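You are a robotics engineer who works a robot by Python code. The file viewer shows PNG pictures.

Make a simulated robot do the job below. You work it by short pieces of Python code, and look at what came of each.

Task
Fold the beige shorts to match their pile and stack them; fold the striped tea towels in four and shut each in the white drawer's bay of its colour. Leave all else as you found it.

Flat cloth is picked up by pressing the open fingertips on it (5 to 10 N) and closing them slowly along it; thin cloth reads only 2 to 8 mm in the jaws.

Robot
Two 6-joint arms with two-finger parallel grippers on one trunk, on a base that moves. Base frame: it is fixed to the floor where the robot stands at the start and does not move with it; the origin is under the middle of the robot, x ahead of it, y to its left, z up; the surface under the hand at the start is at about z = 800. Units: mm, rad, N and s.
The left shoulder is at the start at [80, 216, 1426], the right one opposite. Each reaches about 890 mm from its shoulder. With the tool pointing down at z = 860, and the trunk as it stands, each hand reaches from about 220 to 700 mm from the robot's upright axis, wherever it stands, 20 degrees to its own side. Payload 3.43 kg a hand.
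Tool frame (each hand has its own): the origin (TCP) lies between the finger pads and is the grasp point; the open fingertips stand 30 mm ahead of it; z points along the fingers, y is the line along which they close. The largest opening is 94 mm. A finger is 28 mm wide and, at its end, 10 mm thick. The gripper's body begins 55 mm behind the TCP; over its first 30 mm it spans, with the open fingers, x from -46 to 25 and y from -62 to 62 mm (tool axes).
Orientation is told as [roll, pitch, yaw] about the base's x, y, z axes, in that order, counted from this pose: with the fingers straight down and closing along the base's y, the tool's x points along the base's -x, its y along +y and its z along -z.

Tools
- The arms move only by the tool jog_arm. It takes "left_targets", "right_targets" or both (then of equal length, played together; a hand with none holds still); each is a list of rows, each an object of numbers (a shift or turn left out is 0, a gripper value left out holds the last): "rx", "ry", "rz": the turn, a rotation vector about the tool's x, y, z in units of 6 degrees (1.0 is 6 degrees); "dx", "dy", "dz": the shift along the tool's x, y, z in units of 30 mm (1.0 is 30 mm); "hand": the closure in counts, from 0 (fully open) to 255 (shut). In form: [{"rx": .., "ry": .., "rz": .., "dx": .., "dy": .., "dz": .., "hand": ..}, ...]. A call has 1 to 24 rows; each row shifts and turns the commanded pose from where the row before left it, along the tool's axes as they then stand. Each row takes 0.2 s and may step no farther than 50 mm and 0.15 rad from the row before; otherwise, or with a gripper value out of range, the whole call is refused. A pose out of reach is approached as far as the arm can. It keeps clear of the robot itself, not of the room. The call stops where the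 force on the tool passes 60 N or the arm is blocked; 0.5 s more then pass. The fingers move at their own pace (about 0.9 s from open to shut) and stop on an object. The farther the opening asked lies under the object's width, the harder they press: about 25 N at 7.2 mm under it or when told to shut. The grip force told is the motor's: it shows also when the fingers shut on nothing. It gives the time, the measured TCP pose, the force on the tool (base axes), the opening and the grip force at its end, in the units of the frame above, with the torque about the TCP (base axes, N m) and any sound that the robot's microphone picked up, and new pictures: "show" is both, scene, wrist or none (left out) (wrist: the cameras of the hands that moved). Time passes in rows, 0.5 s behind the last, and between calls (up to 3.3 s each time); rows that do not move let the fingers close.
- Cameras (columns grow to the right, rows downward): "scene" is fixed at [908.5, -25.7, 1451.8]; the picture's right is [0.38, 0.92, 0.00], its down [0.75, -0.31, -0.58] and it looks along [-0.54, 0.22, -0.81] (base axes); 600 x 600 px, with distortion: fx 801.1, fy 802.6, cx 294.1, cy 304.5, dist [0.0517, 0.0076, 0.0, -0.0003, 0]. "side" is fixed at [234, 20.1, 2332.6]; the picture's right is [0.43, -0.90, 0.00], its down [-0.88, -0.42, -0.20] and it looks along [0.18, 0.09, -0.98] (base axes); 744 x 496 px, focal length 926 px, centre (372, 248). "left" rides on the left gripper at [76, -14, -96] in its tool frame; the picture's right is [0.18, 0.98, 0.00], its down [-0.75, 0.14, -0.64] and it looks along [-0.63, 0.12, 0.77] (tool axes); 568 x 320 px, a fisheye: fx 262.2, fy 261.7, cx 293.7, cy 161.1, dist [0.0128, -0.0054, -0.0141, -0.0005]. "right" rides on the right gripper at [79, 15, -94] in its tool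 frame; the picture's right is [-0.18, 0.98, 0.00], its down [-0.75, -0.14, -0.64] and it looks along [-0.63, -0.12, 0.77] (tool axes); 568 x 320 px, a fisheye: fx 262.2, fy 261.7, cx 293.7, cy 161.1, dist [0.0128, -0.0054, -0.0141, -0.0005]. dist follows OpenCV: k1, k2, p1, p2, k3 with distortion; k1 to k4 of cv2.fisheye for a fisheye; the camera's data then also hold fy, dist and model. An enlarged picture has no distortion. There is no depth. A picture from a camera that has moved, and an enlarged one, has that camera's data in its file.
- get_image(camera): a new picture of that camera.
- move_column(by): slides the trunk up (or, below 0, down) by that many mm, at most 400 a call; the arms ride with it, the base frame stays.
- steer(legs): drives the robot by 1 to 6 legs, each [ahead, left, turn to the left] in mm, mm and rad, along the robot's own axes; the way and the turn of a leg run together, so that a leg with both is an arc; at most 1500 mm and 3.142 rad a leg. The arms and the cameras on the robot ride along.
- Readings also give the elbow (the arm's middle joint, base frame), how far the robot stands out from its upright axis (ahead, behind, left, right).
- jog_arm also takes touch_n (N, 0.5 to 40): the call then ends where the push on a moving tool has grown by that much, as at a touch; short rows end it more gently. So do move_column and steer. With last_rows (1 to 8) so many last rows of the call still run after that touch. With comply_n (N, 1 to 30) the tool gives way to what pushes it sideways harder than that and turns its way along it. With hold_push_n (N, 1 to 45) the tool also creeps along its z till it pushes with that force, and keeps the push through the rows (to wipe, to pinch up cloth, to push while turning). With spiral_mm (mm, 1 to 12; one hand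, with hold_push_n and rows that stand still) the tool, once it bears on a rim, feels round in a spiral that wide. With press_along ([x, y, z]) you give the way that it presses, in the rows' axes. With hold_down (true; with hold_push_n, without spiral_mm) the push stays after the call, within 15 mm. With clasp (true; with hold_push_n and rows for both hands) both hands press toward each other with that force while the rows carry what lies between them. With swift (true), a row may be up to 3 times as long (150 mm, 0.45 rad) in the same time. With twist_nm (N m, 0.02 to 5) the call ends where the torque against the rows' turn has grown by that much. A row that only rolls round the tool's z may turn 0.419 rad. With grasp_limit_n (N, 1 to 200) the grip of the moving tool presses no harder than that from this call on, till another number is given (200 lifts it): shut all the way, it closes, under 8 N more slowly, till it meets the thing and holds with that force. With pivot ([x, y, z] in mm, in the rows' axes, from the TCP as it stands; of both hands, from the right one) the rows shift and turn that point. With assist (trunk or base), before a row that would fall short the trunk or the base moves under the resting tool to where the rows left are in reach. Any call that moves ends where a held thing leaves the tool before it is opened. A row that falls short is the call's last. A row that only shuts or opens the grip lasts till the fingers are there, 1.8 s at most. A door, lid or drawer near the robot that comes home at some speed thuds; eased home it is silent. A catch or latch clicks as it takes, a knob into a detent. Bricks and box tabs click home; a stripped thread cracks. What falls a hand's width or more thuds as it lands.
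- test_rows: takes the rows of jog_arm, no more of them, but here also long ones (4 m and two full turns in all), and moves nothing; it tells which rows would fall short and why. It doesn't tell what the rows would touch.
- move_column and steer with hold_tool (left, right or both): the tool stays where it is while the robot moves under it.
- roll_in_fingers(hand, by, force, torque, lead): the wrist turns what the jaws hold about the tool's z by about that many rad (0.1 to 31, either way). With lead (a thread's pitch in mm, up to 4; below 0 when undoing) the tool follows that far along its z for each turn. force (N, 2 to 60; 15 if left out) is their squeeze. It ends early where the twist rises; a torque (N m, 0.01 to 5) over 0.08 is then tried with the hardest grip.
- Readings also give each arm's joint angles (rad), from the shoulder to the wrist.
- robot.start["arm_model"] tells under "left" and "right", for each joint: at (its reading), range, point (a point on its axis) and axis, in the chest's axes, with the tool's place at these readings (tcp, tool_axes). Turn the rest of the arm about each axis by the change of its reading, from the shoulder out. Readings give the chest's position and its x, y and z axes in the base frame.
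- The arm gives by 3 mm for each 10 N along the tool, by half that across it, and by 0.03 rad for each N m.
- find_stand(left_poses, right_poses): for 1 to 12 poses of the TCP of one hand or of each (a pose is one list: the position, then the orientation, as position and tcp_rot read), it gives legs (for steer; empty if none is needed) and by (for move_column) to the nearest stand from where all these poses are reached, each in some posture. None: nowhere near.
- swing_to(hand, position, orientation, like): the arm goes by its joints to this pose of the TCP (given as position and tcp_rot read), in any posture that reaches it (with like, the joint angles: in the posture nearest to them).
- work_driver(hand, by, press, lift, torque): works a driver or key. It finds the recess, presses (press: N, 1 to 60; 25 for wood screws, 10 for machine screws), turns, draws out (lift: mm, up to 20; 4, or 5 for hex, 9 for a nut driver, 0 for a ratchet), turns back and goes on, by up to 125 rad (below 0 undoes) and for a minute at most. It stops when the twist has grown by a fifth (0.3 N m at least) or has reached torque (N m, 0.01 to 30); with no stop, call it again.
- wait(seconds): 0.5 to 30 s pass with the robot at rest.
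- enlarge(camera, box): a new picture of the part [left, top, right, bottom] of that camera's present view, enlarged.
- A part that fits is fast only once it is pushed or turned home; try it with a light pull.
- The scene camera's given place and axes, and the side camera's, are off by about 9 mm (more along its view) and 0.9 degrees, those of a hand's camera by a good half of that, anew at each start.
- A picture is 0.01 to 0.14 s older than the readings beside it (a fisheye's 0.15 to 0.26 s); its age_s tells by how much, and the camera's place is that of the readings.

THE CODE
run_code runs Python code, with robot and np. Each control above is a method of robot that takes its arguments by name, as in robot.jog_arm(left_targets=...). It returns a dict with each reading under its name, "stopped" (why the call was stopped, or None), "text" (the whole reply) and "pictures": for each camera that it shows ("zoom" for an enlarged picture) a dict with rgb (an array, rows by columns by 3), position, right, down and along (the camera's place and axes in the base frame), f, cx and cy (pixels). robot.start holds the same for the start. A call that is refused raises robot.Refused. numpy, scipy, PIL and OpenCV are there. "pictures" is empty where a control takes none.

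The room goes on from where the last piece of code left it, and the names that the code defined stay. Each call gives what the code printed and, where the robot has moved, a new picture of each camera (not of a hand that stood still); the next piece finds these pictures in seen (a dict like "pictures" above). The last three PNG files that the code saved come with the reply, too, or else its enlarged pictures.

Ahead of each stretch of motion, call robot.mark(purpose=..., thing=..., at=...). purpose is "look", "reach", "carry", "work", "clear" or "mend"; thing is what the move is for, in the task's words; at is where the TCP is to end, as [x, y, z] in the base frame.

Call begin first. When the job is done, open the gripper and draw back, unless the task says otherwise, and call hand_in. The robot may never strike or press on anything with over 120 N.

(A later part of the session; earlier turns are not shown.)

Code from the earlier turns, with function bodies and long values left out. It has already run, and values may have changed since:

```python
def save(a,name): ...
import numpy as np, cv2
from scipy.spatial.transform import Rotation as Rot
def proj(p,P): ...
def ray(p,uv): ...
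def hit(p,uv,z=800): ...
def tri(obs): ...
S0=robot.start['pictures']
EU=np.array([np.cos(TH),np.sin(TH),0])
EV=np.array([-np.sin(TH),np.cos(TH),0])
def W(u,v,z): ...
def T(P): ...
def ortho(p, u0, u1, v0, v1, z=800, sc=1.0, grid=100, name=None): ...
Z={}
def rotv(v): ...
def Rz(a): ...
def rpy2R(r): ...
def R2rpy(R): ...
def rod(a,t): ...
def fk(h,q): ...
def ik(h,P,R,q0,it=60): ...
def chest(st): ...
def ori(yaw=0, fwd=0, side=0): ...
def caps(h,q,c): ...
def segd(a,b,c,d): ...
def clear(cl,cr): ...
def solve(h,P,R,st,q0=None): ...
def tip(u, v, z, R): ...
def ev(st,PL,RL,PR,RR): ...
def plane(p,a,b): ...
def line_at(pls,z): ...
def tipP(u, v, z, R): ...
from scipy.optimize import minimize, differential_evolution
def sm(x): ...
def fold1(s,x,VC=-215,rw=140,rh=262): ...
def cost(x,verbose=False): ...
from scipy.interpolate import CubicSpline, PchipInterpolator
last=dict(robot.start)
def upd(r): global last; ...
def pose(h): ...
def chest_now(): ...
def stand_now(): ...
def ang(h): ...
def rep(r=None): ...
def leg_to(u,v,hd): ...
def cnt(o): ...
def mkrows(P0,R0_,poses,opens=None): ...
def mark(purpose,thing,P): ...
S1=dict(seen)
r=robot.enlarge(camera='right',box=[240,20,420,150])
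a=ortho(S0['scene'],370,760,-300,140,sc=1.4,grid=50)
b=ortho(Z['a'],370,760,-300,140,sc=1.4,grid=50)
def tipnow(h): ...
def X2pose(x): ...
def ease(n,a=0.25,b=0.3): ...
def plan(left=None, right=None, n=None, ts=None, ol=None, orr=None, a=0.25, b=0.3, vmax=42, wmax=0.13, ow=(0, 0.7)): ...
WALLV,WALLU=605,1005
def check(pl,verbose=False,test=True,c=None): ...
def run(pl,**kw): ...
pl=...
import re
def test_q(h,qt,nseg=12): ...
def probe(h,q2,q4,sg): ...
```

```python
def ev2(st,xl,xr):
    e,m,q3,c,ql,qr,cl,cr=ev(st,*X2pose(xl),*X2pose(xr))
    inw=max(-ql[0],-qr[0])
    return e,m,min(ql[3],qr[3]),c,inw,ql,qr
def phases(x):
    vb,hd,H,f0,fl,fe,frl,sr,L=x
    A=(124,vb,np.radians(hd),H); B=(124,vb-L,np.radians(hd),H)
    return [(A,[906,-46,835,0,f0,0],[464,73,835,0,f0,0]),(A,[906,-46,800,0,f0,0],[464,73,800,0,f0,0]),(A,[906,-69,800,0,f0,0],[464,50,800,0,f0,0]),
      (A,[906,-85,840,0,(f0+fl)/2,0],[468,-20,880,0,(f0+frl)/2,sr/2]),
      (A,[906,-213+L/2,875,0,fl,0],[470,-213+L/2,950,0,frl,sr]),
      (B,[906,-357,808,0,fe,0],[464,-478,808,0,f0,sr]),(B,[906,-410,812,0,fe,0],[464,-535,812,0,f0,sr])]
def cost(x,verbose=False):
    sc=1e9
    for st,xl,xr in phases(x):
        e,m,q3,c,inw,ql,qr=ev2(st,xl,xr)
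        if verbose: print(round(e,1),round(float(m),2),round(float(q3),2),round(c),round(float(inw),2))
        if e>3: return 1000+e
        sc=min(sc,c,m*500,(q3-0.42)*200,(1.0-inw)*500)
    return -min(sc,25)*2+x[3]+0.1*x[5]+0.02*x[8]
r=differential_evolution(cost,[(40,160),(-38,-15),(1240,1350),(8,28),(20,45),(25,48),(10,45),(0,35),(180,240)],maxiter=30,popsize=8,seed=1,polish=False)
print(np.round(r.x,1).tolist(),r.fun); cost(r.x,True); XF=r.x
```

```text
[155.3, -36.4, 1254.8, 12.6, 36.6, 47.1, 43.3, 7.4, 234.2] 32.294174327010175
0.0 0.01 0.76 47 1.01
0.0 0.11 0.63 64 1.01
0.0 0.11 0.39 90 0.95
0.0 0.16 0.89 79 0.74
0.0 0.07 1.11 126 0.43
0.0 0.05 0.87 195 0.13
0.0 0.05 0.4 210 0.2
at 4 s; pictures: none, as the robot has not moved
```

```python
def show(st,xl,xr):
    st=(st[0],st[1],np.radians(st[2]),st[3])
    e,m,q3,c,inw,ql,qr=ev2(st,xl,xr); print('err %.1f marg %.2f elbow %.2f clear %.0f inward %.2f'%(e,m,q3,c,inw),np.round(ql,2).tolist(),np.round(qr,2).tolist())
H=1335
A1=(120,10,-8,H);B1=(124,-60,-31,H);C1=(124,-270,-31,H)
show(A1,[640,240,860,-8,0,0],[464,73,830,0,0,0])
show(A1,[640,240,860,-8,0,0],[464,50,815,0,10,35])
show(B1,[700,-40,860,-31,0,0],[464,50,815,0,10,35])
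show(B1,[908,-46,830,0,4,0],[464,50,815,0,10,35])
show(B1,[908,-46,800,0,4,0],[464,50,815,0,10,35])
show(B1,[908,-85,840,0,10,0],[468,-20,880,0,20,35])
show(B1,[908,-108,880,0,15,0],[470,-100,950,0,30,30])
show(C1,[908,-318,880,0,15,0],[470,-310,950,0,30,30])
show(C1,[908,-357,808,0,20,0],[464,-478,808,0,5,25])
show(C1,[908,-410,812,0,25,0],[464,-535,812,0,5,25])
show(C1,[650,-260,800,90,0,0],[650,-465,800,90,0,0])
```

```text
err 0.0 marg -0.02 elbow 1.75 clear 49 inward 0.91 [0.21, 0.21, 0.0, 1.82, -0.0, -2.03, -0.21] [-0.91, 0.18, 0.0, 1.75, 0.0, -1.94, 0.77]
err 0.0 marg -0.02 elbow 1.82 clear 135 inward 0.62 [0.21, 0.21, 0.0, 1.82, -0.0, -2.03, -0.21] [-0.62, -0.19, 0.0, 1.98, 0.45, -1.34, 0.53]
err 0.0 marg -0.02 elbow 1.65 clear -15 inward 1.08 [0.24, 0.22, 0.0, 1.81, -0.0, -2.02, -0.24] [-1.08, 0.12, 0.0, 1.65, 0.43, -1.29, 0.57]
err 0.0 marg 0.53 elbow 0.75 clear 118 inward 1.08 [0.32, 0.8, 0.0, 0.75, -0.02, -1.48, 0.22] [-1.08, 0.12, 0.0, 1.65, 0.43, -1.29, 0.57]
err 0.0 marg 0.54 elbow 0.57 clear 128 inward 1.08 [0.32, 0.84, 0.0, 0.57, -0.02, -1.34, 0.22] [-1.08, 0.12, 0.0, 1.65, 0.43, -1.29, 0.57]
err 0.0 marg 0.55 elbow 0.90 clear 79 inward 0.97 [0.25, 0.73, 0.0, 0.9, -0.05, -1.46, 0.29] [-0.97, -0.02, 0.0, 1.99, 0.36, -1.37, 0.58]
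err 0.0 marg 0.28 elbow 1.09 clear 76 inward 0.84 [0.2, 0.69, 0.0, 1.09, -0.09, -1.53, 0.33] [-0.84, -0.09, 0.0, 2.28, 0.27, -1.52, 0.52]
err 0.0 marg 0.28 elbow 1.09 clear 76 inward 0.84 [0.2, 0.69, 0.0, 1.09, -0.09, -1.53, 0.33] [-0.84, -0.09, 0.0, 2.28, 0.27, -1.52, 0.52]
err 0.0 marg 0.20 elbow 0.86 clear 213 inward 0.32 [0.13, 0.68, 0.0, 0.86, -0.15, -1.22, 0.44] [-0.32, 0.05, 0.0, 1.78, 0.46, -1.81, -0.09]
err 0.0 marg 0.13 elbow 0.78 clear 226 inward 0.18 [0.03, 0.72, 0.0, 0.78, -0.23, -1.12, 0.57] [-0.18, 0.1, 0.0, 1.74, 0.46, -1.87, -0.21]
err 0.0 marg 0.13 elbow 0.91 clear 53 inward 0.60 [0.17, 0.06, 0.0, 1.82, -0.0, -1.87, 1.94] [-0.6, 0.66, 0.0, 0.91, 0.0, -1.57, -1.52]
at 4 s; pictures: none, as the robot has not moved
```

```python
H=1328
B1=(124,-60,-27,H);C1=(124,-270,-27,H)
show(B1,[908,-46,800,0,5,0],[464,50,815,0,0,42])
show(B1,[908,-108,880,0,15,0],[470,-100,950,0,30,30])
show(C1,[908,-410,812,0,27,0],[464,-535,812,0,5,25])
mark('reach','beige shorts',W(464,73,860))
r=upd(robot.steer(legs=[leg_to(120,10,-8)])); rep(r)
pl=plan(left=[[830,190,925,19,8,0]],right=[[464,73,862,0,0,0]],ol=46,orr=46)
check(pl);
```

```text
err 0.0 marg 0.44 elbow 0.48 clear 136 inward 0.93 [0.24, 0.9, 0.0, 0.48, -0.02, -1.29, 0.24] [-0.93, 0.15, 0.0, 1.59, 0.66, -1.4, 0.45]
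err 0.0 marg 0.23 elbow 1.01 clear 81 inward 0.80 [0.12, 0.74, 0.0, 1.01, -0.09, -1.51, 0.35] [-0.8, -0.12, 0.0, 2.34, 0.25, -1.54, 0.55]
err 0.0 marg 0.10 elbow 0.71 clear 226 inward 0.10 [-0.06, 0.76, 0.0, 0.71, -0.26, -1.07, 0.61] [-0.1, 0.06, 0.0, 1.81, 0.47, -1.91, -0.21]
stopped: None
t 6.2 stand u 120 v 8 hd -7.6 H 1357
left tip [617.5 248.6 870.3] ang [-7.7  0.   0.1] F [-1.3  1.3 -0.2] open 94.1 grip 0.1 q [0.227, 0.143, 0.0, 1.866, 0.0, -2.009, -0.227]
right tip [ 636.6 -113.5  841.7] ang [-7.7  0.   0.1] F [-1.3 -0.8  0.4] open 94.1 grip 0.1 q [-0.349, 0.356, 0.0, 1.477, 0.0, -1.833, 0.349]
rows 8 step 40 turn 0.08 clear 34
  left {'err': 0.01, 'marg': 0.01, 'elbow': 1.19, 'wrist': 1.73, 'wallv': 286.1, 'wallu': 131.26, 'lowarm': 941.45, 'dq': 0.12} [0.1, 0.68, 0.0, 1.19, -0.0, -1.73, 0.37]
  right {'err': 0.01, 'marg': 0.04, 'elbow': 1.51, 'wrist': 1.85, 'wallv': 457.0, 'wallu': 326.12, 'lowarm': 910.82, 'dq': 0.09} [-0.91, 0.19, 0.0, 1.78, -0.0, -1.97, 0.78]
  test: every row is in reach
at 6 s; pictures: scene, right, left, side
```

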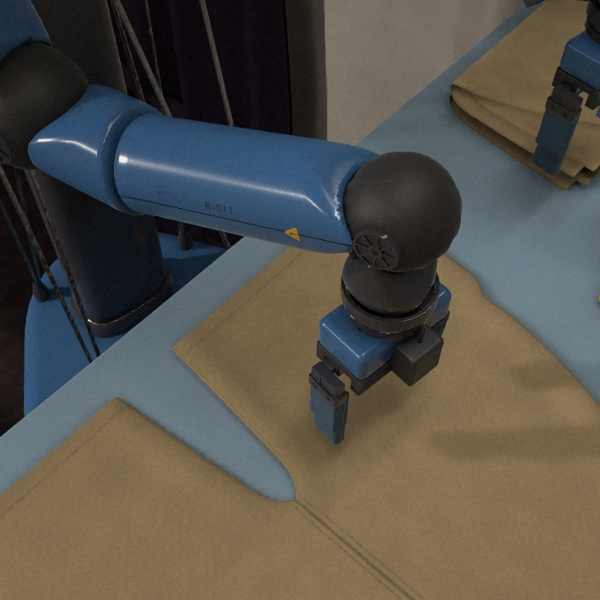

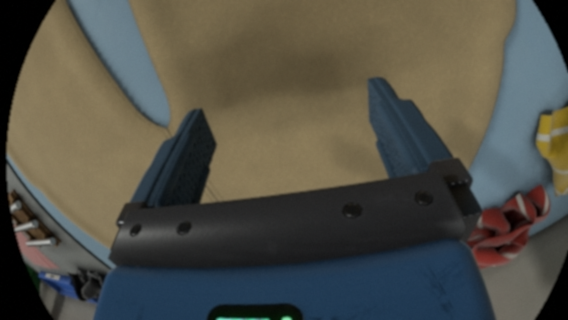

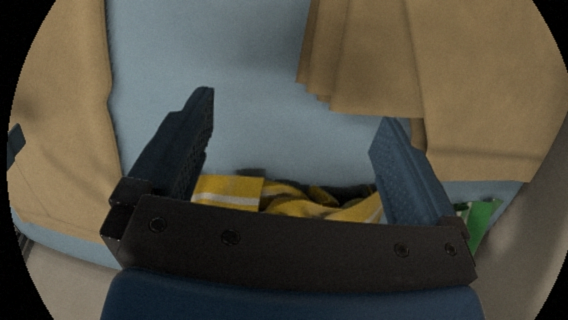

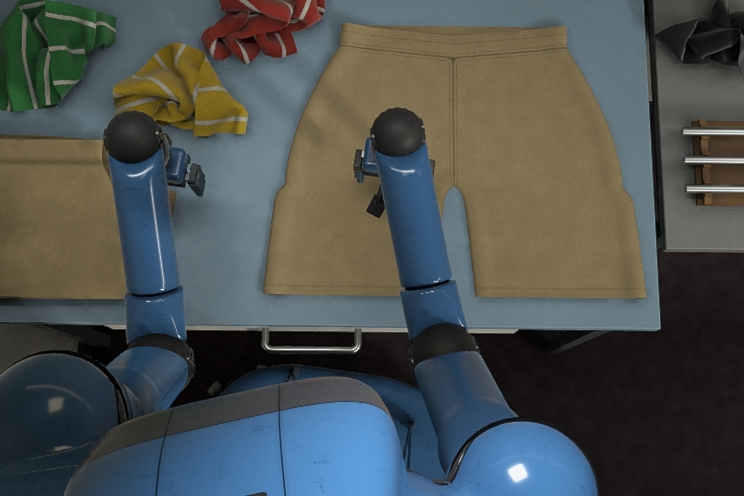

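```python
S2=dict(seen)
r=robot.enlarge(camera='left',box=[290,0,568,260]); Z['l2']=r['pictures']['zoom']; save(np.clip(Z['l2']['rgb']*1.4,0,255),'z1.png')
mark('reach','beige shorts',W(464,73,862))
r=run(pl); rep(r)
r=upd(robot.move_column(by=float(1330-stand_now()[3]))); rep(r)
r=robot.enlarge(camera='right',box=[190,0,420,200]); Z['r3']=r['pictures']['zoom']
ortho(Z['r3'],400,560,-10,150,z=803,sc=4,grid=20,name='o1.png')
r=robot.enlarge(camera='left',box=[100,0,480,250]); Z['l3']=r['pictures']['zoom']; save(np.clip(Z['l3']['rgb']*1.4,0,255),'z2.png')
```

```text
stopped: None
t 8.2 stand u 120 v 10 hd -7.6 H 1357
left tip [829.7 190.7 925.2] ang [18.7  7.7 -0.1] F [-1.3  1.4 -1.5] open 45.6 grip 0.0 q [0.094, 0.679, 0.0, 1.196, -0.003, -1.738, 0.367]
right tip [463.6  73.9 862.2] ang [-0.   0.3 -0.2] F [ 0.4 -2.2  0.8] open 46.1 grip 0.0 q [-0.913, 0.187, 0.0, 1.782, -0.007, -1.969, 0.778]
stopped: None
t 9.2 stand u 120 v 10 hd -7.6 H 1330
left tip [829.7 190.9 898.6] ang [18.7  7.9 -0.2] F [-0.7  1.5  0.4] open 45.6 grip 0.0 q [0.094, 0.679, 0.0, 1.197, -0.003, -1.738, 0.365]
right tip [463.8  74.1 834.5] ang [-0.   0.2 -0.2] F [-0.4 -1.   1. ] open 46.1 grip 0.1 q [-0.913, 0.188, 0.0, 1.78, -0.005, -1.967, 0.778]
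at 9 s; pictures: scene, right, left, side, z1.png, o1.png, z2.png
```

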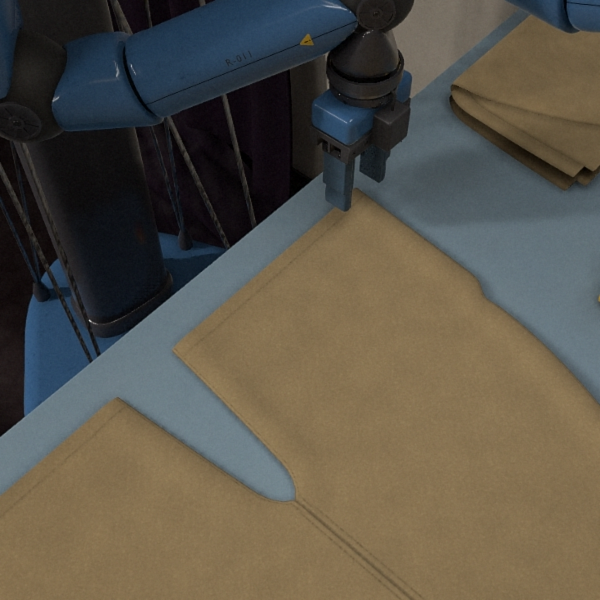

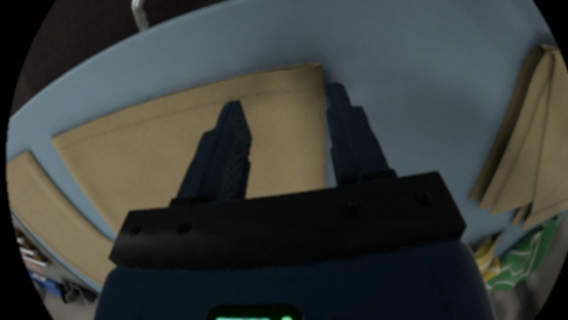

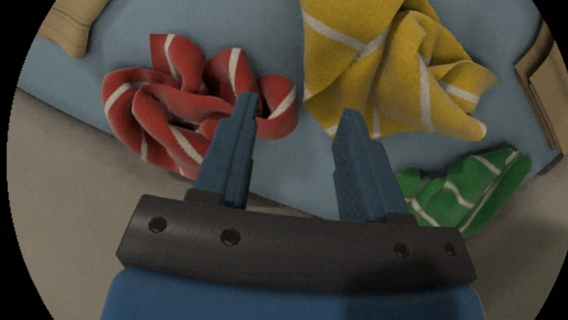

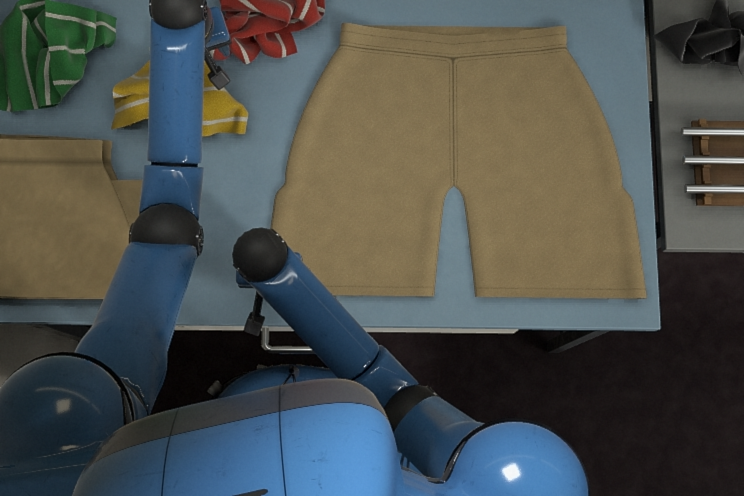

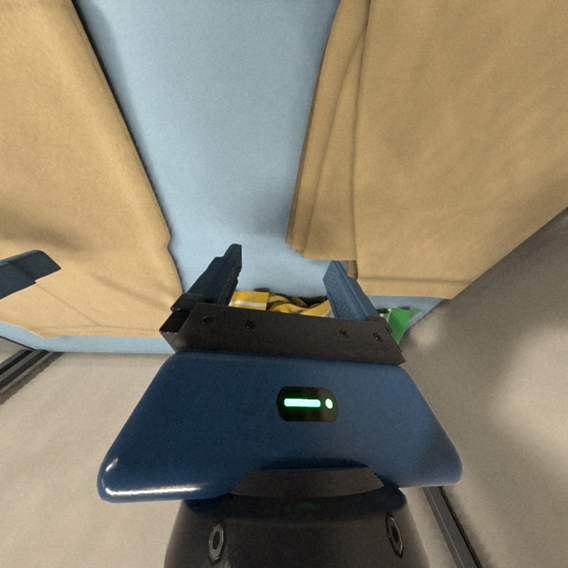

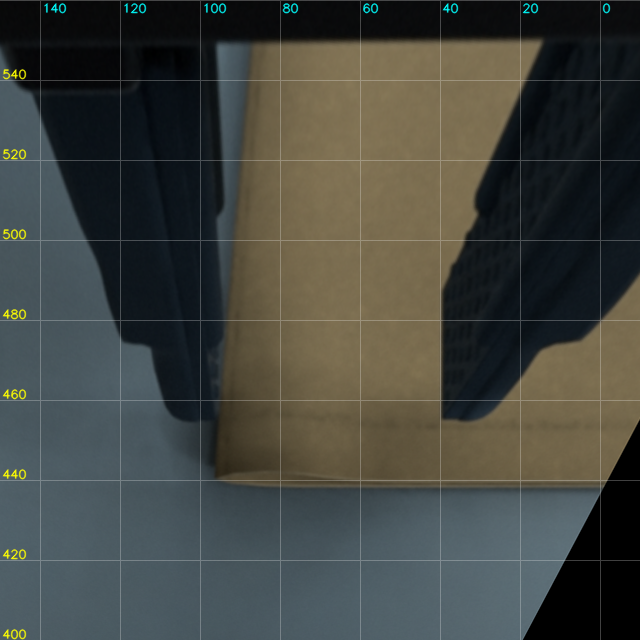

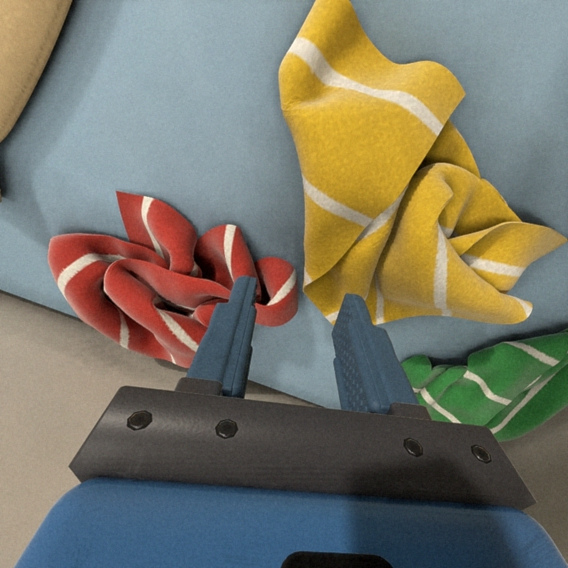

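```python
S3=dict(seen)
PIC={'side0':('side',S0['side']),'scene0':('scene',S0['scene']),'L0':('left',S0['left']),'La':('left',Z['a']),'Lb':('left',Z['b']),'l1':('left',Z['l1']),'L1':('left',S1['left']),'l2':('left',Z['l2']),'L2':('left',S2['left']),'l3':('left',Z['l3']),'L3':('left',S3['left']),
 'R0':('right',S0['right']),'Rc':('right',Z['c']),'Rf':('right',Z['f']),'r1':('right',Z['r1']),'R2':('right',S2['right']),'r3':('right',Z['r3']),'R3':('right',S3['right'])}
FE={'crotch':W(636,-213,803),'hemLO':W(443,101,803),'hemLI':W(444,-180,803),'hemRI':W(444,-247,803),'hemRO':W(443,-532,803),'tab':W(391,-552,800),'junc':W(868,-213,803),'wL':W(930,-19,803),
 'ycor':W(722,147,805),'rcor':W(868,66,805),'pileW':W(704,379,822),'pileH':W(625,262,803)}
def sheet(items,name,hw=18,k=5,cols=7):
    tiles=[]
    for lab,p,uv in items:
        M=np.array([[1/k,0,uv[0]-hw],[0,1/k,uv[1]-hw]])
        t=cv2.warpAffine(np.ascontiguousarray(p['rgb']),M,(2*hw*k,2*hw*k),flags=cv2.INTER_CUBIC|cv2.WARP_INVERSE_MAP)
        t=np.clip(t*(150/max(60,np.percentile(t,90))),0,255).astype(np.uint8)
        cv2.drawMarker(t,(hw*k,hw*k),(255,0,0),cv2.MARKER_CROSS,8,1); cv2.putText(t,lab,(2,11),0,0.38,(255,255,255),1,cv2.LINE_AA)
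        cv2.rectangle(t,(0,0),(2*hw*k-1,2*hw*k-1),(0,0,0),1); tiles.append(t)
    while len(tiles)%cols: tiles.append(np.zeros_like(tiles[0]))
    save(np.vstack([np.hstack(tiles[i:i+cols]) for i in range(0,len(tiles),cols)]),name)
want=[('side0',k) for k in FE]+[('scene0',k) for k in ['crotch','hemLO','hemLI','hemRI','pileH']]+[('La',k) for k in ['hemLO','hemLI','hemRI']]+[('Lb',k) for k in ['hemLO','pileW','pileH']]+[('L1',k) for k in ['crotch','junc','hemRO']]+[('L2','pileH')]+[('l3',k) for k in ['rcor']]+[('L3',k) for k in ['rcor','wL']]+[('Rc',k) for k in ['hemLI','hemRI','tab']]+[('Rf',k) for k in ['hemLI','hemRI']]+[('R2',k) for k in ['crotch']]+[('R3',k) for k in ['hemLO','hemLI','hemRI','pileH']]
PIC['R1']=('right',S1['right']); want+=[('R1','hemRO'),('R1','tab')]
items=[('%d %s %s'%(i,a,b),PIC[a][1],proj(PIC[a][1],FE[b])) for i,(a,b) in enumerate(want)]
sheet(items,'sh.png'); print(len(items))
```

```text
42
at 9 s; pictures: sh.png
```

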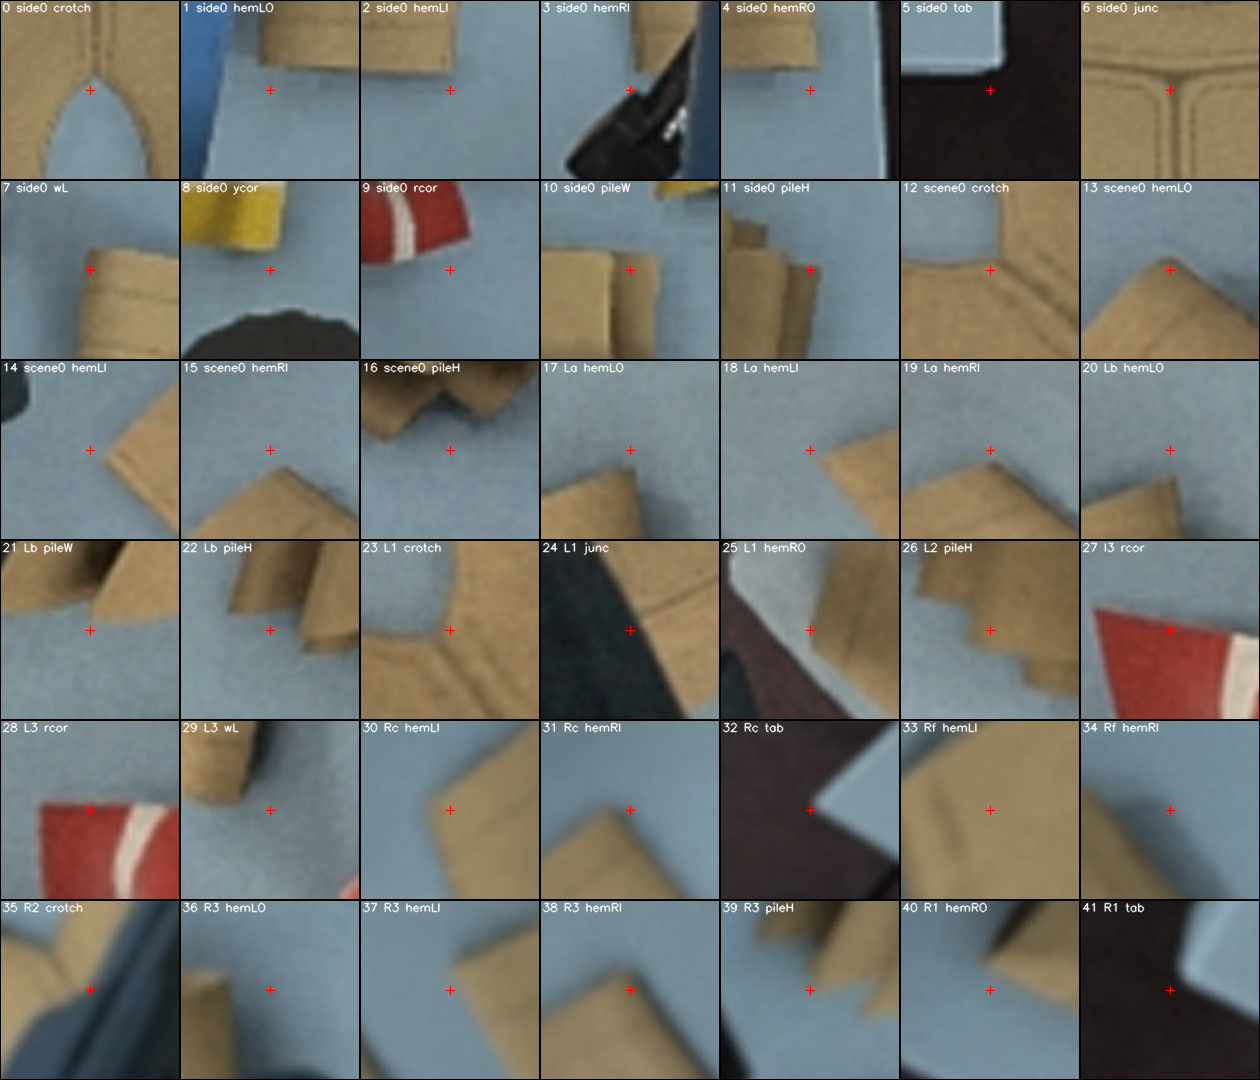

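```python
from scipy.optimize import least_squares
rd={0:(95,76),1:(259,66),2:(451,73),3:(638,72),4:(818,66),5:(1003,73),6:(1175,75),7:(88,249),8:(277,250),9:(471,237),10:(611,254),11:(821,267),12:(999,261),13:(1169,255),14:(104,460),15:(284,466),16:(385,441),17:(634,465),18:(818,458),19:(994,461),20:(1176,477),21:(93,619),22:(229,613),23:(440,637),25:(811,646),26:(917,594),27:(1094,608),28:(40,804),29:(240,803),30:(426,803),31:(612,805),32:(812,804),35:(52,953),36:(226,968),37:(452,964),38:(626,968),39:(757,938),40:(986,963),41:(1178,978)}
OBS=[]
for i,(x,y) in rd.items():
    c=np.array([(i%7)*180+90,(i//7)*180+90]); OBS.append((want[i][0],want[i][1],items[i][2]+(np.array([x,y])-c)/5))
CAMS=['side','scene','left','right']
CAL={c:np.zeros(6) for c in CAMS}
def cal(p,cam,x=None):
    x=CAL[cam] if x is None else x
    A=np.array([p['right'],p['down'],p['along']]).T; q=dict(p)
    q['position']=np.asarray(p['position'])+A@x[:3]; B=A@rotv(x[3:]/1000)
    q['right'],q['down'],q['along']=B.T; return q
ZP={'crotch':(2,1),'hemLO':(3,2),'hemLI':(3,2),'hemRI':(3,2),'hemRO':(3,2),'tab':(-1,1),'junc':(4,1.5),'wL':(3,2),'pileH':(3,3)}
def BA(zt_prior=(800,6),extra=None):
    fk_=list(FE)
    def res(x):
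        out=[]; cs={c:x[6*i:6*i+6] for i,c in enumerate(CAMS)}; zt=x[24]; F={k:x[25+3*i:28+3*i] for i,k in enumerate(fk_)}
        for pn,fn,uv in OBS:
            cam,p=PIC[pn]; q=cal(p,cam,cs[cam]); d=np.linalg.norm(F[fn]-q['position'])
            sig=np.hypot(0.5,(1.0 if cam in('left','right') else 0.3)*p['f']/d); out+=list((proj(q,F[fn])-uv)/sig)
        for c in CAMS:
            k=1 if c in('side','scene') else 0.55; out+=list(cs[c]/(k*np.array([5,5,9,9,9,9])))
        for k in fk_:
            out+=list((F[k]-FE[k])/60)
            if k in ZP: out.append((F[k][2]-zt-ZP[k][0])/ZP[k][1])
        out.append((zt-zt_prior[0])/zt_prior[1])
        if extra: out+=extra(cs)
        return np.array(out)
    x0=np.r_[np.zeros(24),800,np.concatenate([FE[k] for k in fk_])]
    s=least_squares(res,x0,loss='soft_l1'); x=s.x
    for i,c in enumerate(CAMS): CAL[c]=x[6*i:6*i+6]; print(c,CAL[c])
    print('zt',x[24],'rms',np.sqrt(np.mean(res(x)[:2*len(OBS)]**2)))
    return {k:x[25+3*i:28+3*i] for i,k in enumerate(fk_)}
F=BA()
for k in F: print(k,T(F[k]))
ortho(cal(Z['r3'],'right'),400,560,-10,150,z=834.5,sc=4,grid=10,name='o1.png');
```

```text
side [-0.3  0.5 16.2 -1.   2.8 -1.8]
scene [-4.1  1.1 -6.6 -7.7  6.2 14.8]
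left [-0.2  1.   4.6 -0.1 -2.   0.6]
right [ 4.1  8.3  1.4 -1.1  2.3  1.7]
zt 797.9801747512234 rms 0.44016248028923355
crotch [ 639.1 -217.8  799.9]
hemLO [449.6  99.4 801.7]
hemLI [ 449.5 -183.5  798.7]
hemRI [ 449.7 -252.1  800. ]
hemRO [ 450.1 -534.7  802.6]
tab [ 398.5 -557.2  797. ]
junc [ 868.7 -217.   802. ]
wL [930.7 -22.8 804.8]
ycor [724.7 138.7 804.7]
rcor [877.3  54.5 797.9]
pileW [706.  378.3 817.1]
pileH [623.8 251.4 797.1]
at 9 s; pictures: o1.png
```

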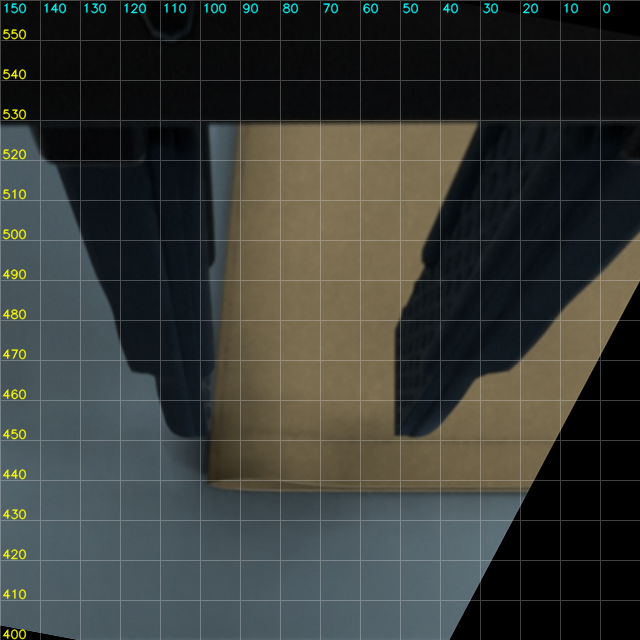

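```python
def zoom(cam,box,name=None,gain=1.35):
    p=cal(robot.enlarge(camera=cam,box=[int(b) for b in box])['pictures']['zoom'],cam)
    if name: save(np.clip(p['rgb']*gain,0,255),name)
    return p
def pinch(shift,n=9,force=7,pre=2,post=2,**kw):
    # shift: {hand: [du,dv]} sideways travel while closing
    rows={}
    for h,d in shift.items():
        P,R=pose(h); o=last[h+'_opening']; D=W(d[0],d[1],0)
        fr=[0]*pre+[(i+1)/n for i in range(n)]+[1]*post
        ops=[None]*pre+[o*(1-(i+1)/n) for i in range(n)]+[None]*post
        rows[h+'_targets']=mkrows(P,R,[(P+D*f,R) for f in fr],ops)
    return upd(robot.jog_arm(**rows,hold_push_n=force,**kw))
mark('reach','beige shorts',W(468,67,832))
pl=plan(right=[[468,67,806,0,0,0]],n=3); r=run(pl); rep(r)
r=pinch({'right':[0,-20]}); print(r['text'].split('\n')[0:1]); rep(r); print(r['text'])
zoom('right',[200,20,400,200],'z1.png',2.0); zoom('scene',[280,110,440,270],'z2.png',1.6);
```

```text
stopped: None
t 10.1 stand u 120 v 10 hd -7.6 H 1330
left tip [830.1 191.  897.6] ang [18.7  7.9 -0.2] F [-0.9  1.5  0.1] open 45.6 grip 0.1 q [0.094, 0.679, 0.0, 1.196, -0.003, -1.737, 0.365]
right tip [468.5  66.7 805.3] ang [-0.  -0.3  0.1] F [ 0.4  0.4 -0.7] open 46.1 grip 0.0 q [-0.887, 0.166, 0.0, 1.716, 0.005, -1.883, 0.756]
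['time_s: 12.9']
stopped: None
t 12.9 stand u 120 v 11 hd -7.6 H 1330
left tip [829.7 191.3 897.8] ang [18.7  7.9 -0.2] F [-0.8  1.5  0.6] open 45.6 grip 0.2 q [0.096, 0.679, 0.0, 1.196, -0.003, -1.737, 0.365]
right tip [468.3  48.5 802.8] ang [-0.   0.2  0.2] F [-1.3  1.   7.1] open 6.0 grip 6.8 q [-0.855, 0.127, 0.0, 1.758, 0.002, -1.88, 0.723]
time_s: 12.9
left_position: [668.7, 520.6, 927.5]
left_tcp_rot: [-0.047, -0.129, 0.764]
left_contact_force: [-1.3, 1.0, 0.6]
left_mean force: [-1.25, 0.93, 0.63]
left_moment: [-0.15, -0.33, -0.12]
left_opening: 45.6
left_grip_force: 0.2
left_joint angles: [0.096, 0.679, 0.0, 1.196, -0.003, -1.737, 0.365]
left_elbow: [353.0, 388.0, 1071.0]
right_position: [404.5, 240.7, 832.8]
right_tcp_rot: [0.003, -0.003, 0.433]
right_contact_force: [-1.6, 0.4, 7.1]
right_mean force: [-1.45, 0.44, 7.13]
right_moment: [0.12, -0.04, -0.04]
right_opening: 6.0
right_grip_force: 6.8
right_joint angles: [-0.855, 0.127, 0.0, 1.758, 0.002, -1.88, 0.723]
right_elbow: [278.0, -47.0, 975.0]
right joints allow a turn about the tool's z of: [2.269, -3.665]
trunk travel left (down, up): [-662.0, 178.0]
robot x, y, heading: [103.2, 59.5, 0.296]
stands out: [720.0, 380.0, 360.0, 340.0]
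chest position: [104.1, 59.8, 1330.0]
chest axes: [[0.9552, 0.2961, 0.0002], [-0.2961, 0.9552, -0.0003], [-0.0003, 0.0002, 1.0]]
at 13 s; pictures: scene, right, side, z1.png, z2.png
```

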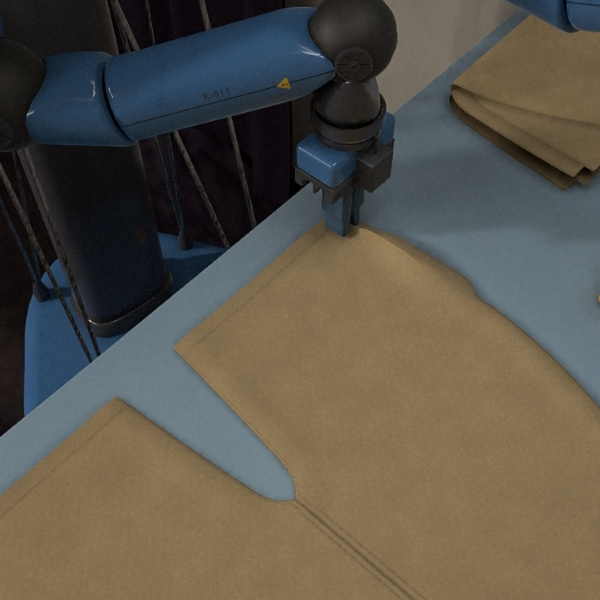

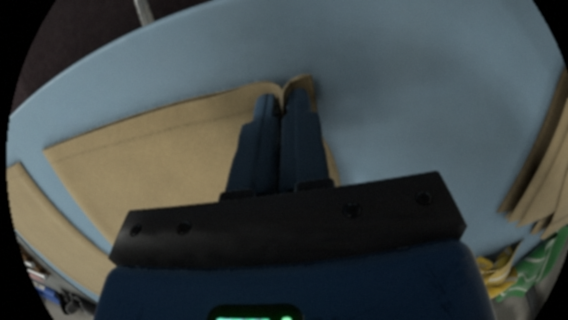

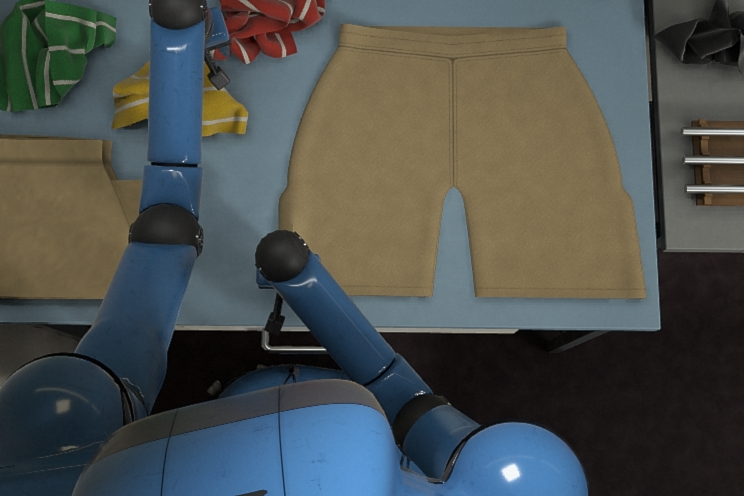

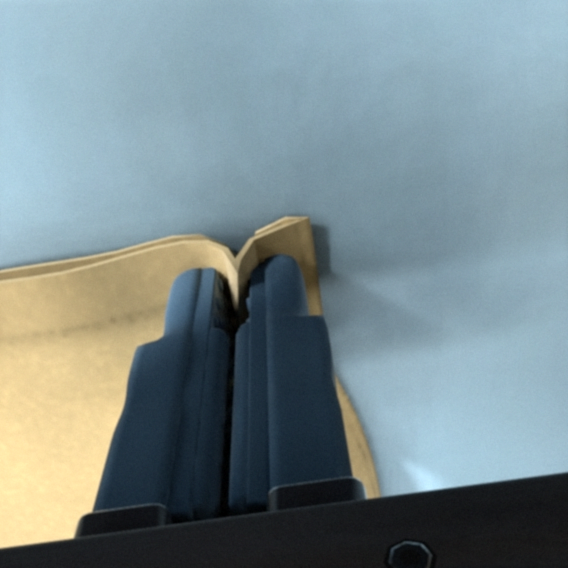

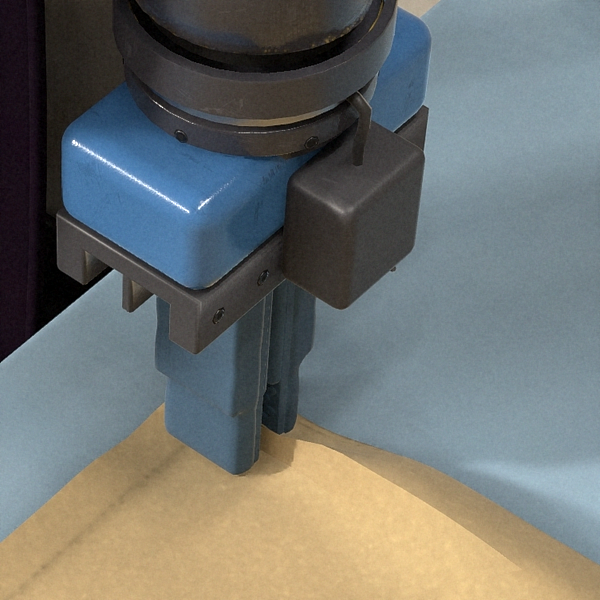

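```python
mark('work','beige shorts',W(470,10,850))
pl=plan(right=[[469,44,815,0,0,10],[470,28,832,0,0,42]],orr=0,ow=(0,0.01)); check(pl)
r=run(pl); rep(r)
c=chest((124,-60,np.radians(-27),stand_now()[3])); cn=chest_now()
PL,RL=pose('left'); print('left after ride',T(c[0]+c[1]@cn[1].T@(PL+30*RL[:,2]-cn[0])))
show((124,-60,-27,1330),[850,-50,898,0,8,0],list(tipnow('right')))
zoom('right',[200,20,400,200],'z1.png',2.0);
```

```text
rows 8 step 9 turn 0.11 clear 75
  right {'err': 0.01, 'marg': 0.14, 'elbow': 1.79, 'wrist': 1.57, 'wallv': 487.54, 'wallu': 487.0, 'lowarm': 848.84, 'dq': 0.12} [-0.41, -0.12, 0.0, 1.93, 0.7, -1.57, 0.37]
  test: every row is in reach
stopped: None
t 15.0 stand u 120 v 10 hd -7.6 H 1330
left tip [829.8 191.1 897.6] ang [18.7  7.9 -0.2] F [-0.4  1.2  0.3] open 45.6 grip 0.0 q [0.096, 0.679, 0.0, 1.196, -0.003, -1.737, 0.365]
right tip [470.2  26.3 829.1] ang [-0.3 -0.3 42.1] F [-1.7 -0.1  0.6] open 2.4 grip 24.9 q [-0.403, -0.117, 0.0, 1.922, 0.703, -1.574, 0.36]
left after ride [ 853.8 -124.8  897.7]
err 0.0 marg 0.20 elbow 1.34 clear 44 inward 0.87 [0.2, 0.6, 0.0, 1.34, -0.04, -1.8, 0.26] [-0.87, 0.14, 0.0, 1.63, 0.67, -1.47, 0.44]
at 15 s; pictures: scene, right, side, z1.png
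```

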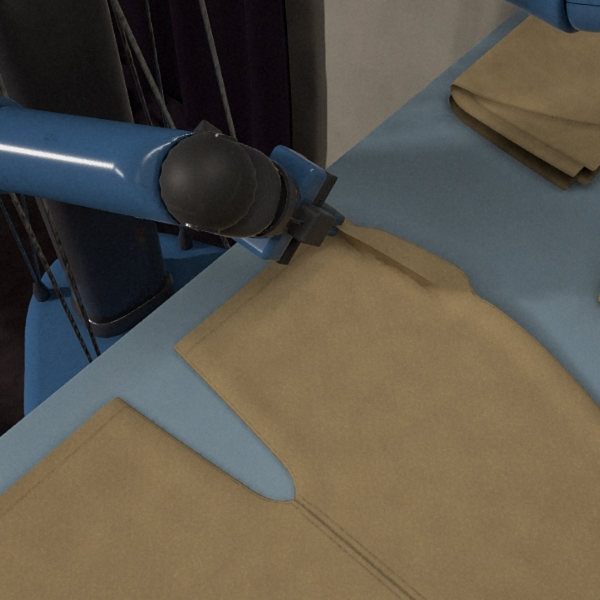

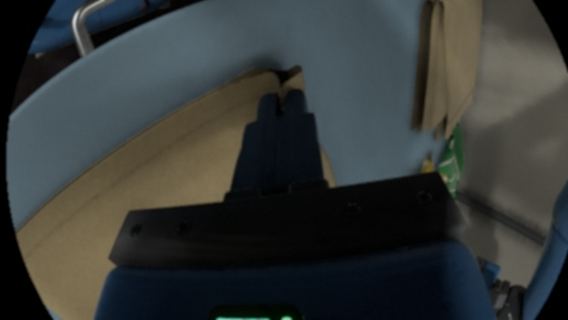

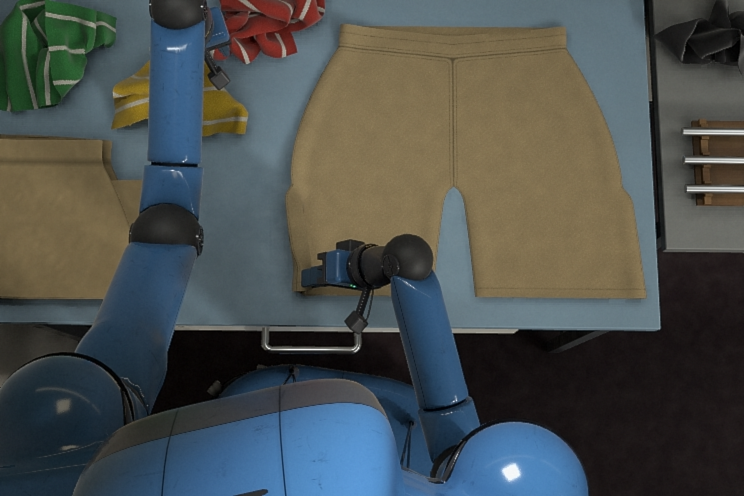

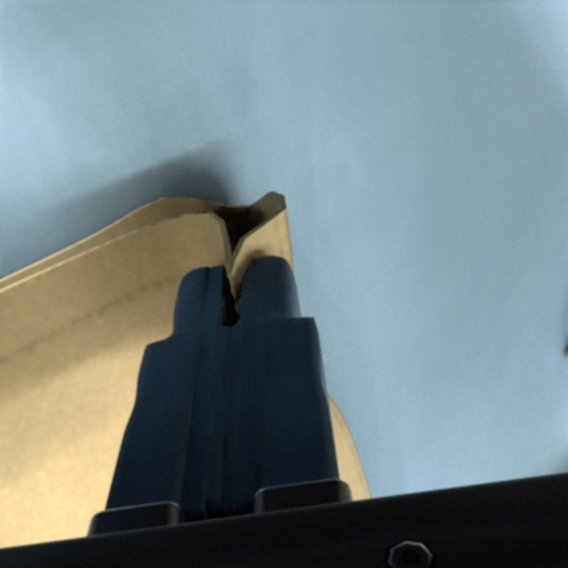

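```python
show((124,-55,-26,1330),[854,-106,898,0,8,0],list(tipnow('right')))
show((124,-55,-26,1330),[908,-53,803,0,8,0],list(tipnow('right')))
mark('reach','beige shorts',W(908,-53,860))
r=upd(robot.steer(legs=[leg_to(124,-55,-26)],hold_tool='right')); rep(r)
p=zoom('left',[190,0,460,200]); ortho(p,820,1000,-160,40,z=803,sc=3.5,grid=20,name='o1.png');
```

```text
err 0.0 marg 0.27 elbow 1.19 clear 59 inward 0.84 [0.08, 0.68, 0.0, 1.19, -0.05, -1.74, 0.36] [-0.84, 0.12, 0.0, 1.65, 0.67, -1.48, 0.43]
err 0.0 marg 0.53 elbow 0.57 clear 124 inward 0.84 [0.19, 0.85, 0.0, 0.57, -0.04, -1.29, 0.27] [-0.84, 0.12, 0.0, 1.65, 0.67, -1.48, 0.43]
stopped: None
t 18.2 stand u 125 v -54 hd -25.9 H 1330
left tip [ 855.8 -104.8  897.3] ang [ 0.3  7.4 -2.6] F [0.5 0.8 0.3] open 45.6 grip 0.1 q [0.096, 0.679, 0.0, 1.196, -0.003, -1.737, 0.365]
right tip [470.6  28.  829.5] ang [-0.3 -0.3 41.9] F [-0.4  0.7 -1.5] open 2.4 grip 25.2 q [-0.846, 0.124, 0.0, 1.655, 0.67, -1.478, 0.438]
at 18 s; pictures: scene, left, side, o1.png
```

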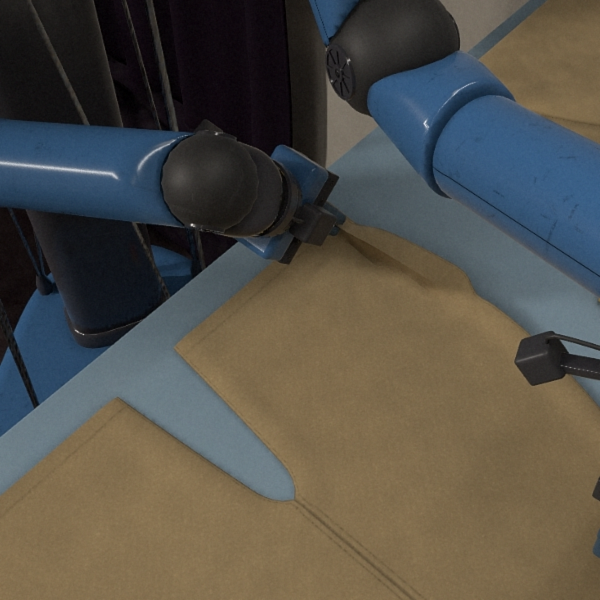

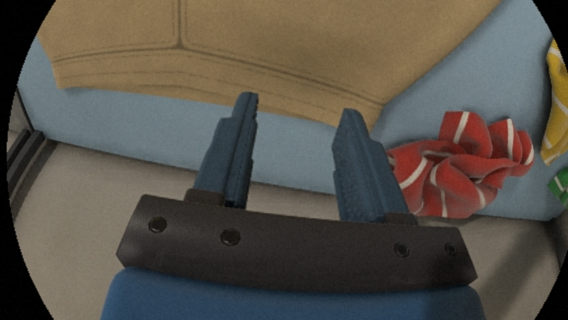

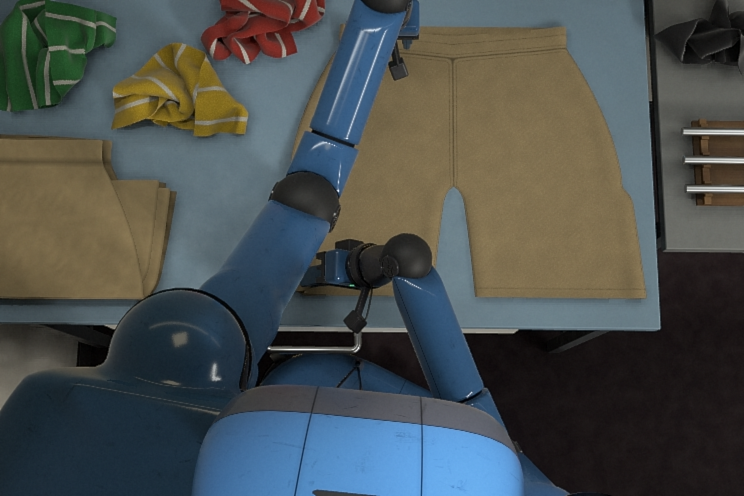

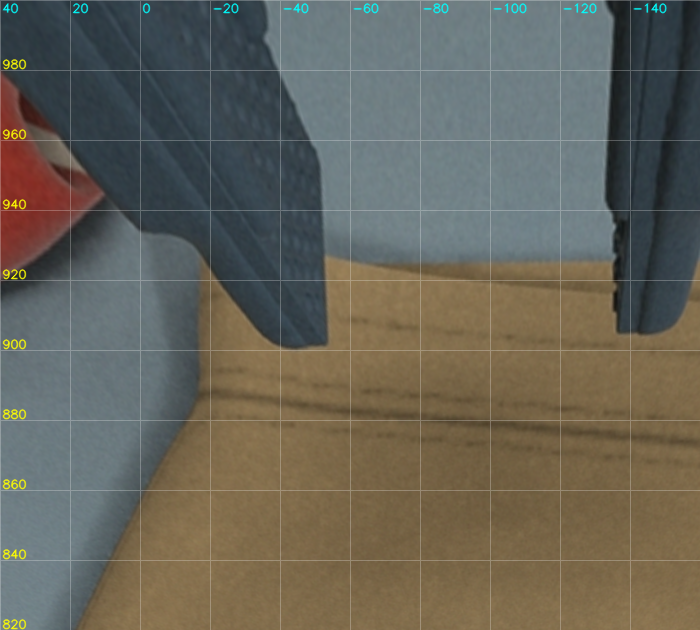

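```python
def pinch(shift,step=5.5,force=7,pre=1,post=4,**kw):
    rows={}; n=max(int(np.ceil((last[h+'_opening']-13)/step)) for h in shift)
    for h,d in shift.items():
        P,R=pose(h); o=last[h+'_opening']; D=W(d[0],d[1],0)
        oo=list(np.linspace(o,13,n+1)[1:])+[0]
        ops=[None]*pre+oo+[None]*post
        fr=[0]*pre+[min(1,(o-x)/(o-5)) for x in oo]+[1]*post
        rows[h+'_targets']=mkrows(P,R,[(P+D*f,R) for f in fr],ops)
    return upd(robot.jog_arm(**rows,hold_push_n=force,**kw))
mark('reach','beige shorts',W(905,-49,833))
pl=plan(left=[[900,-55,845,0,8,0],[907,-49,808,0,8,0]],n=7); check(pl); r=run(pl); rep(r)
r=pinch({'left':[0,-20]}); rep(r)
zoom('left',[200,20,400,200],'z1.png',1.5);
```

```text
rows 7 step 23 turn 0.02 clear 64
  left {'err': 0.02, 'marg': 0.29, 'elbow': 0.63, 'wrist': 1.33, 'wallv': 447.79, 'wallu': 65.11, 'lowarm': 876.06, 'dq': 0.12} [0.19, 0.83, 0.0, 0.63, -0.04, -1.33, 0.26]
  test: every row is in reach
stopped: None
t 20.0 stand u 125 v -54 hd -25.9 H 1330
left tip [906.5 -48.9 808.5] ang [ 0.1  8.1 -0.2] F [-0.2  1.4 -0.1] open 45.6 grip 0.0 q [0.195, 0.819, 0.0, 0.653, -0.035, -1.333, 0.264]
right tip [470.3  27.7 829.4] ang [-0.2 -0.3 41.9] F [-0.5  0.9 -1.9] open 2.4 grip 24.8 q [-0.846, 0.124, 0.0, 1.655, 0.67, -1.478, 0.438]
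stopped: None
t 22.6 stand u 123 v -54 hd -25.9 H 1330
left tip [907.6 -68.6 804.9] ang [ 0.2  8.1 -0.1] F [-1.7  3.7  6.8] open 6.0 grip 10.7 q [0.164, 0.885, 0.0, 0.51, -0.042, -1.26, 0.302]
right tip [469.7  27.8 829.7] ang [-0.2 -0.2 41.9] F [-1.3  0.3 -1.2] open 2.4 grip 25.2 q [-0.846, 0.124, 0.0, 1.655, 0.67, -1.477, 0.438]
at 23 s; pictures: scene, left, side, z1.png
```

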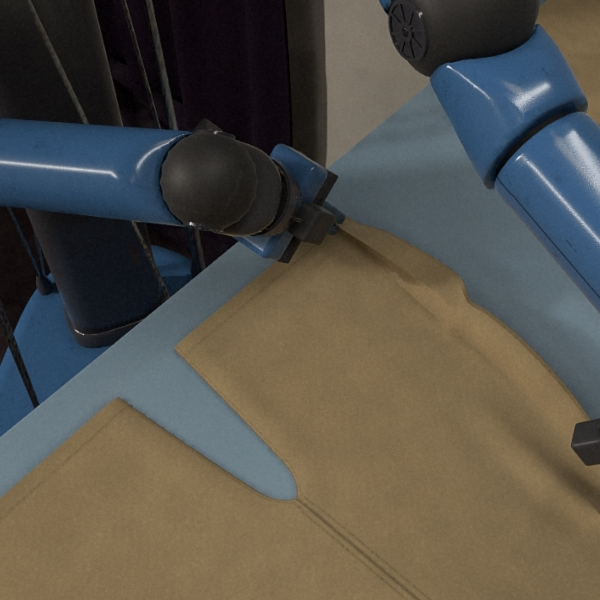

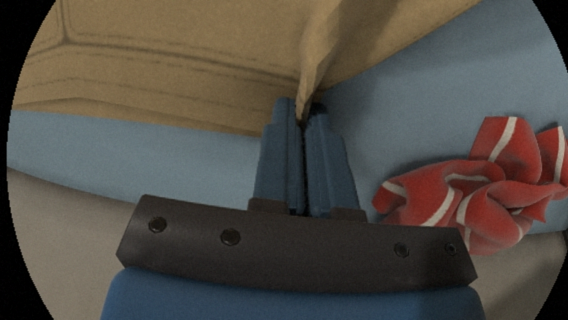

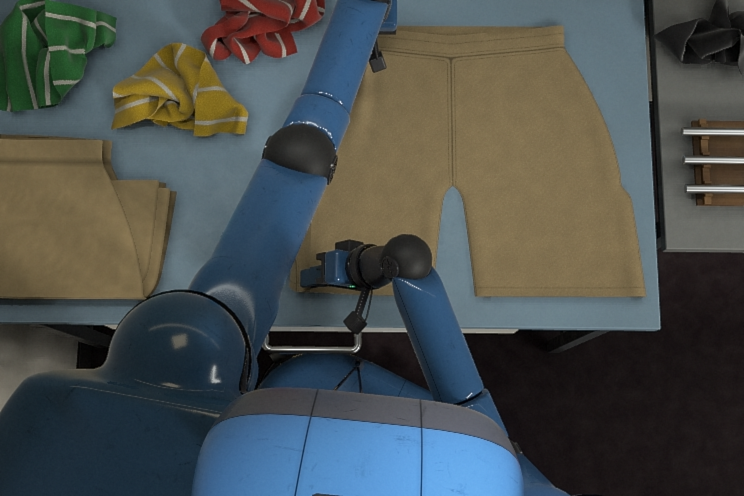

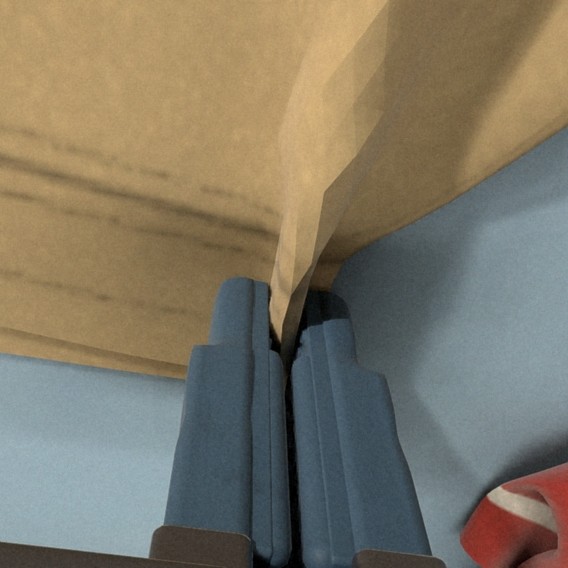

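```python
ps=zoom('side',[260,0,700,330]); ortho(ps,400,980,-580,120,z=802,sc=1.6,grid=50,name='o1.png')
VC=-214
pl=plan(left=[[907,-76,835,0,11,0],[906,-108,888,0,17,0]],right=[[470,-5,875,0,12,40],[472,-105,962,0,30,32]],n=12)
check(pl);
```

```text
rows 12 step 21 turn 0.06 clear 70
  left {'err': 0.01, 'marg': 0.5, 'elbow': 0.54, 'wrist': 1.27, 'wallv': 447.81, 'wallu': 64.98, 'lowarm': 875.3, 'dq': 0.08} [0.08, 0.73, 0.0, 1.04, -0.11, -1.5, 0.36]
  right {'err': 0.03, 'marg': 0.2, 'elbow': 1.68, 'wrist': 1.45, 'wallv': 561.3, 'wallu': 488.8, 'lowarm': 850.52, 'dq': 0.09} [-0.72, -0.13, 0.0, 2.37, 0.31, -1.55, 0.53]
  test: every row is in reach
at 23 s; pictures: scene, side, o1.png
```

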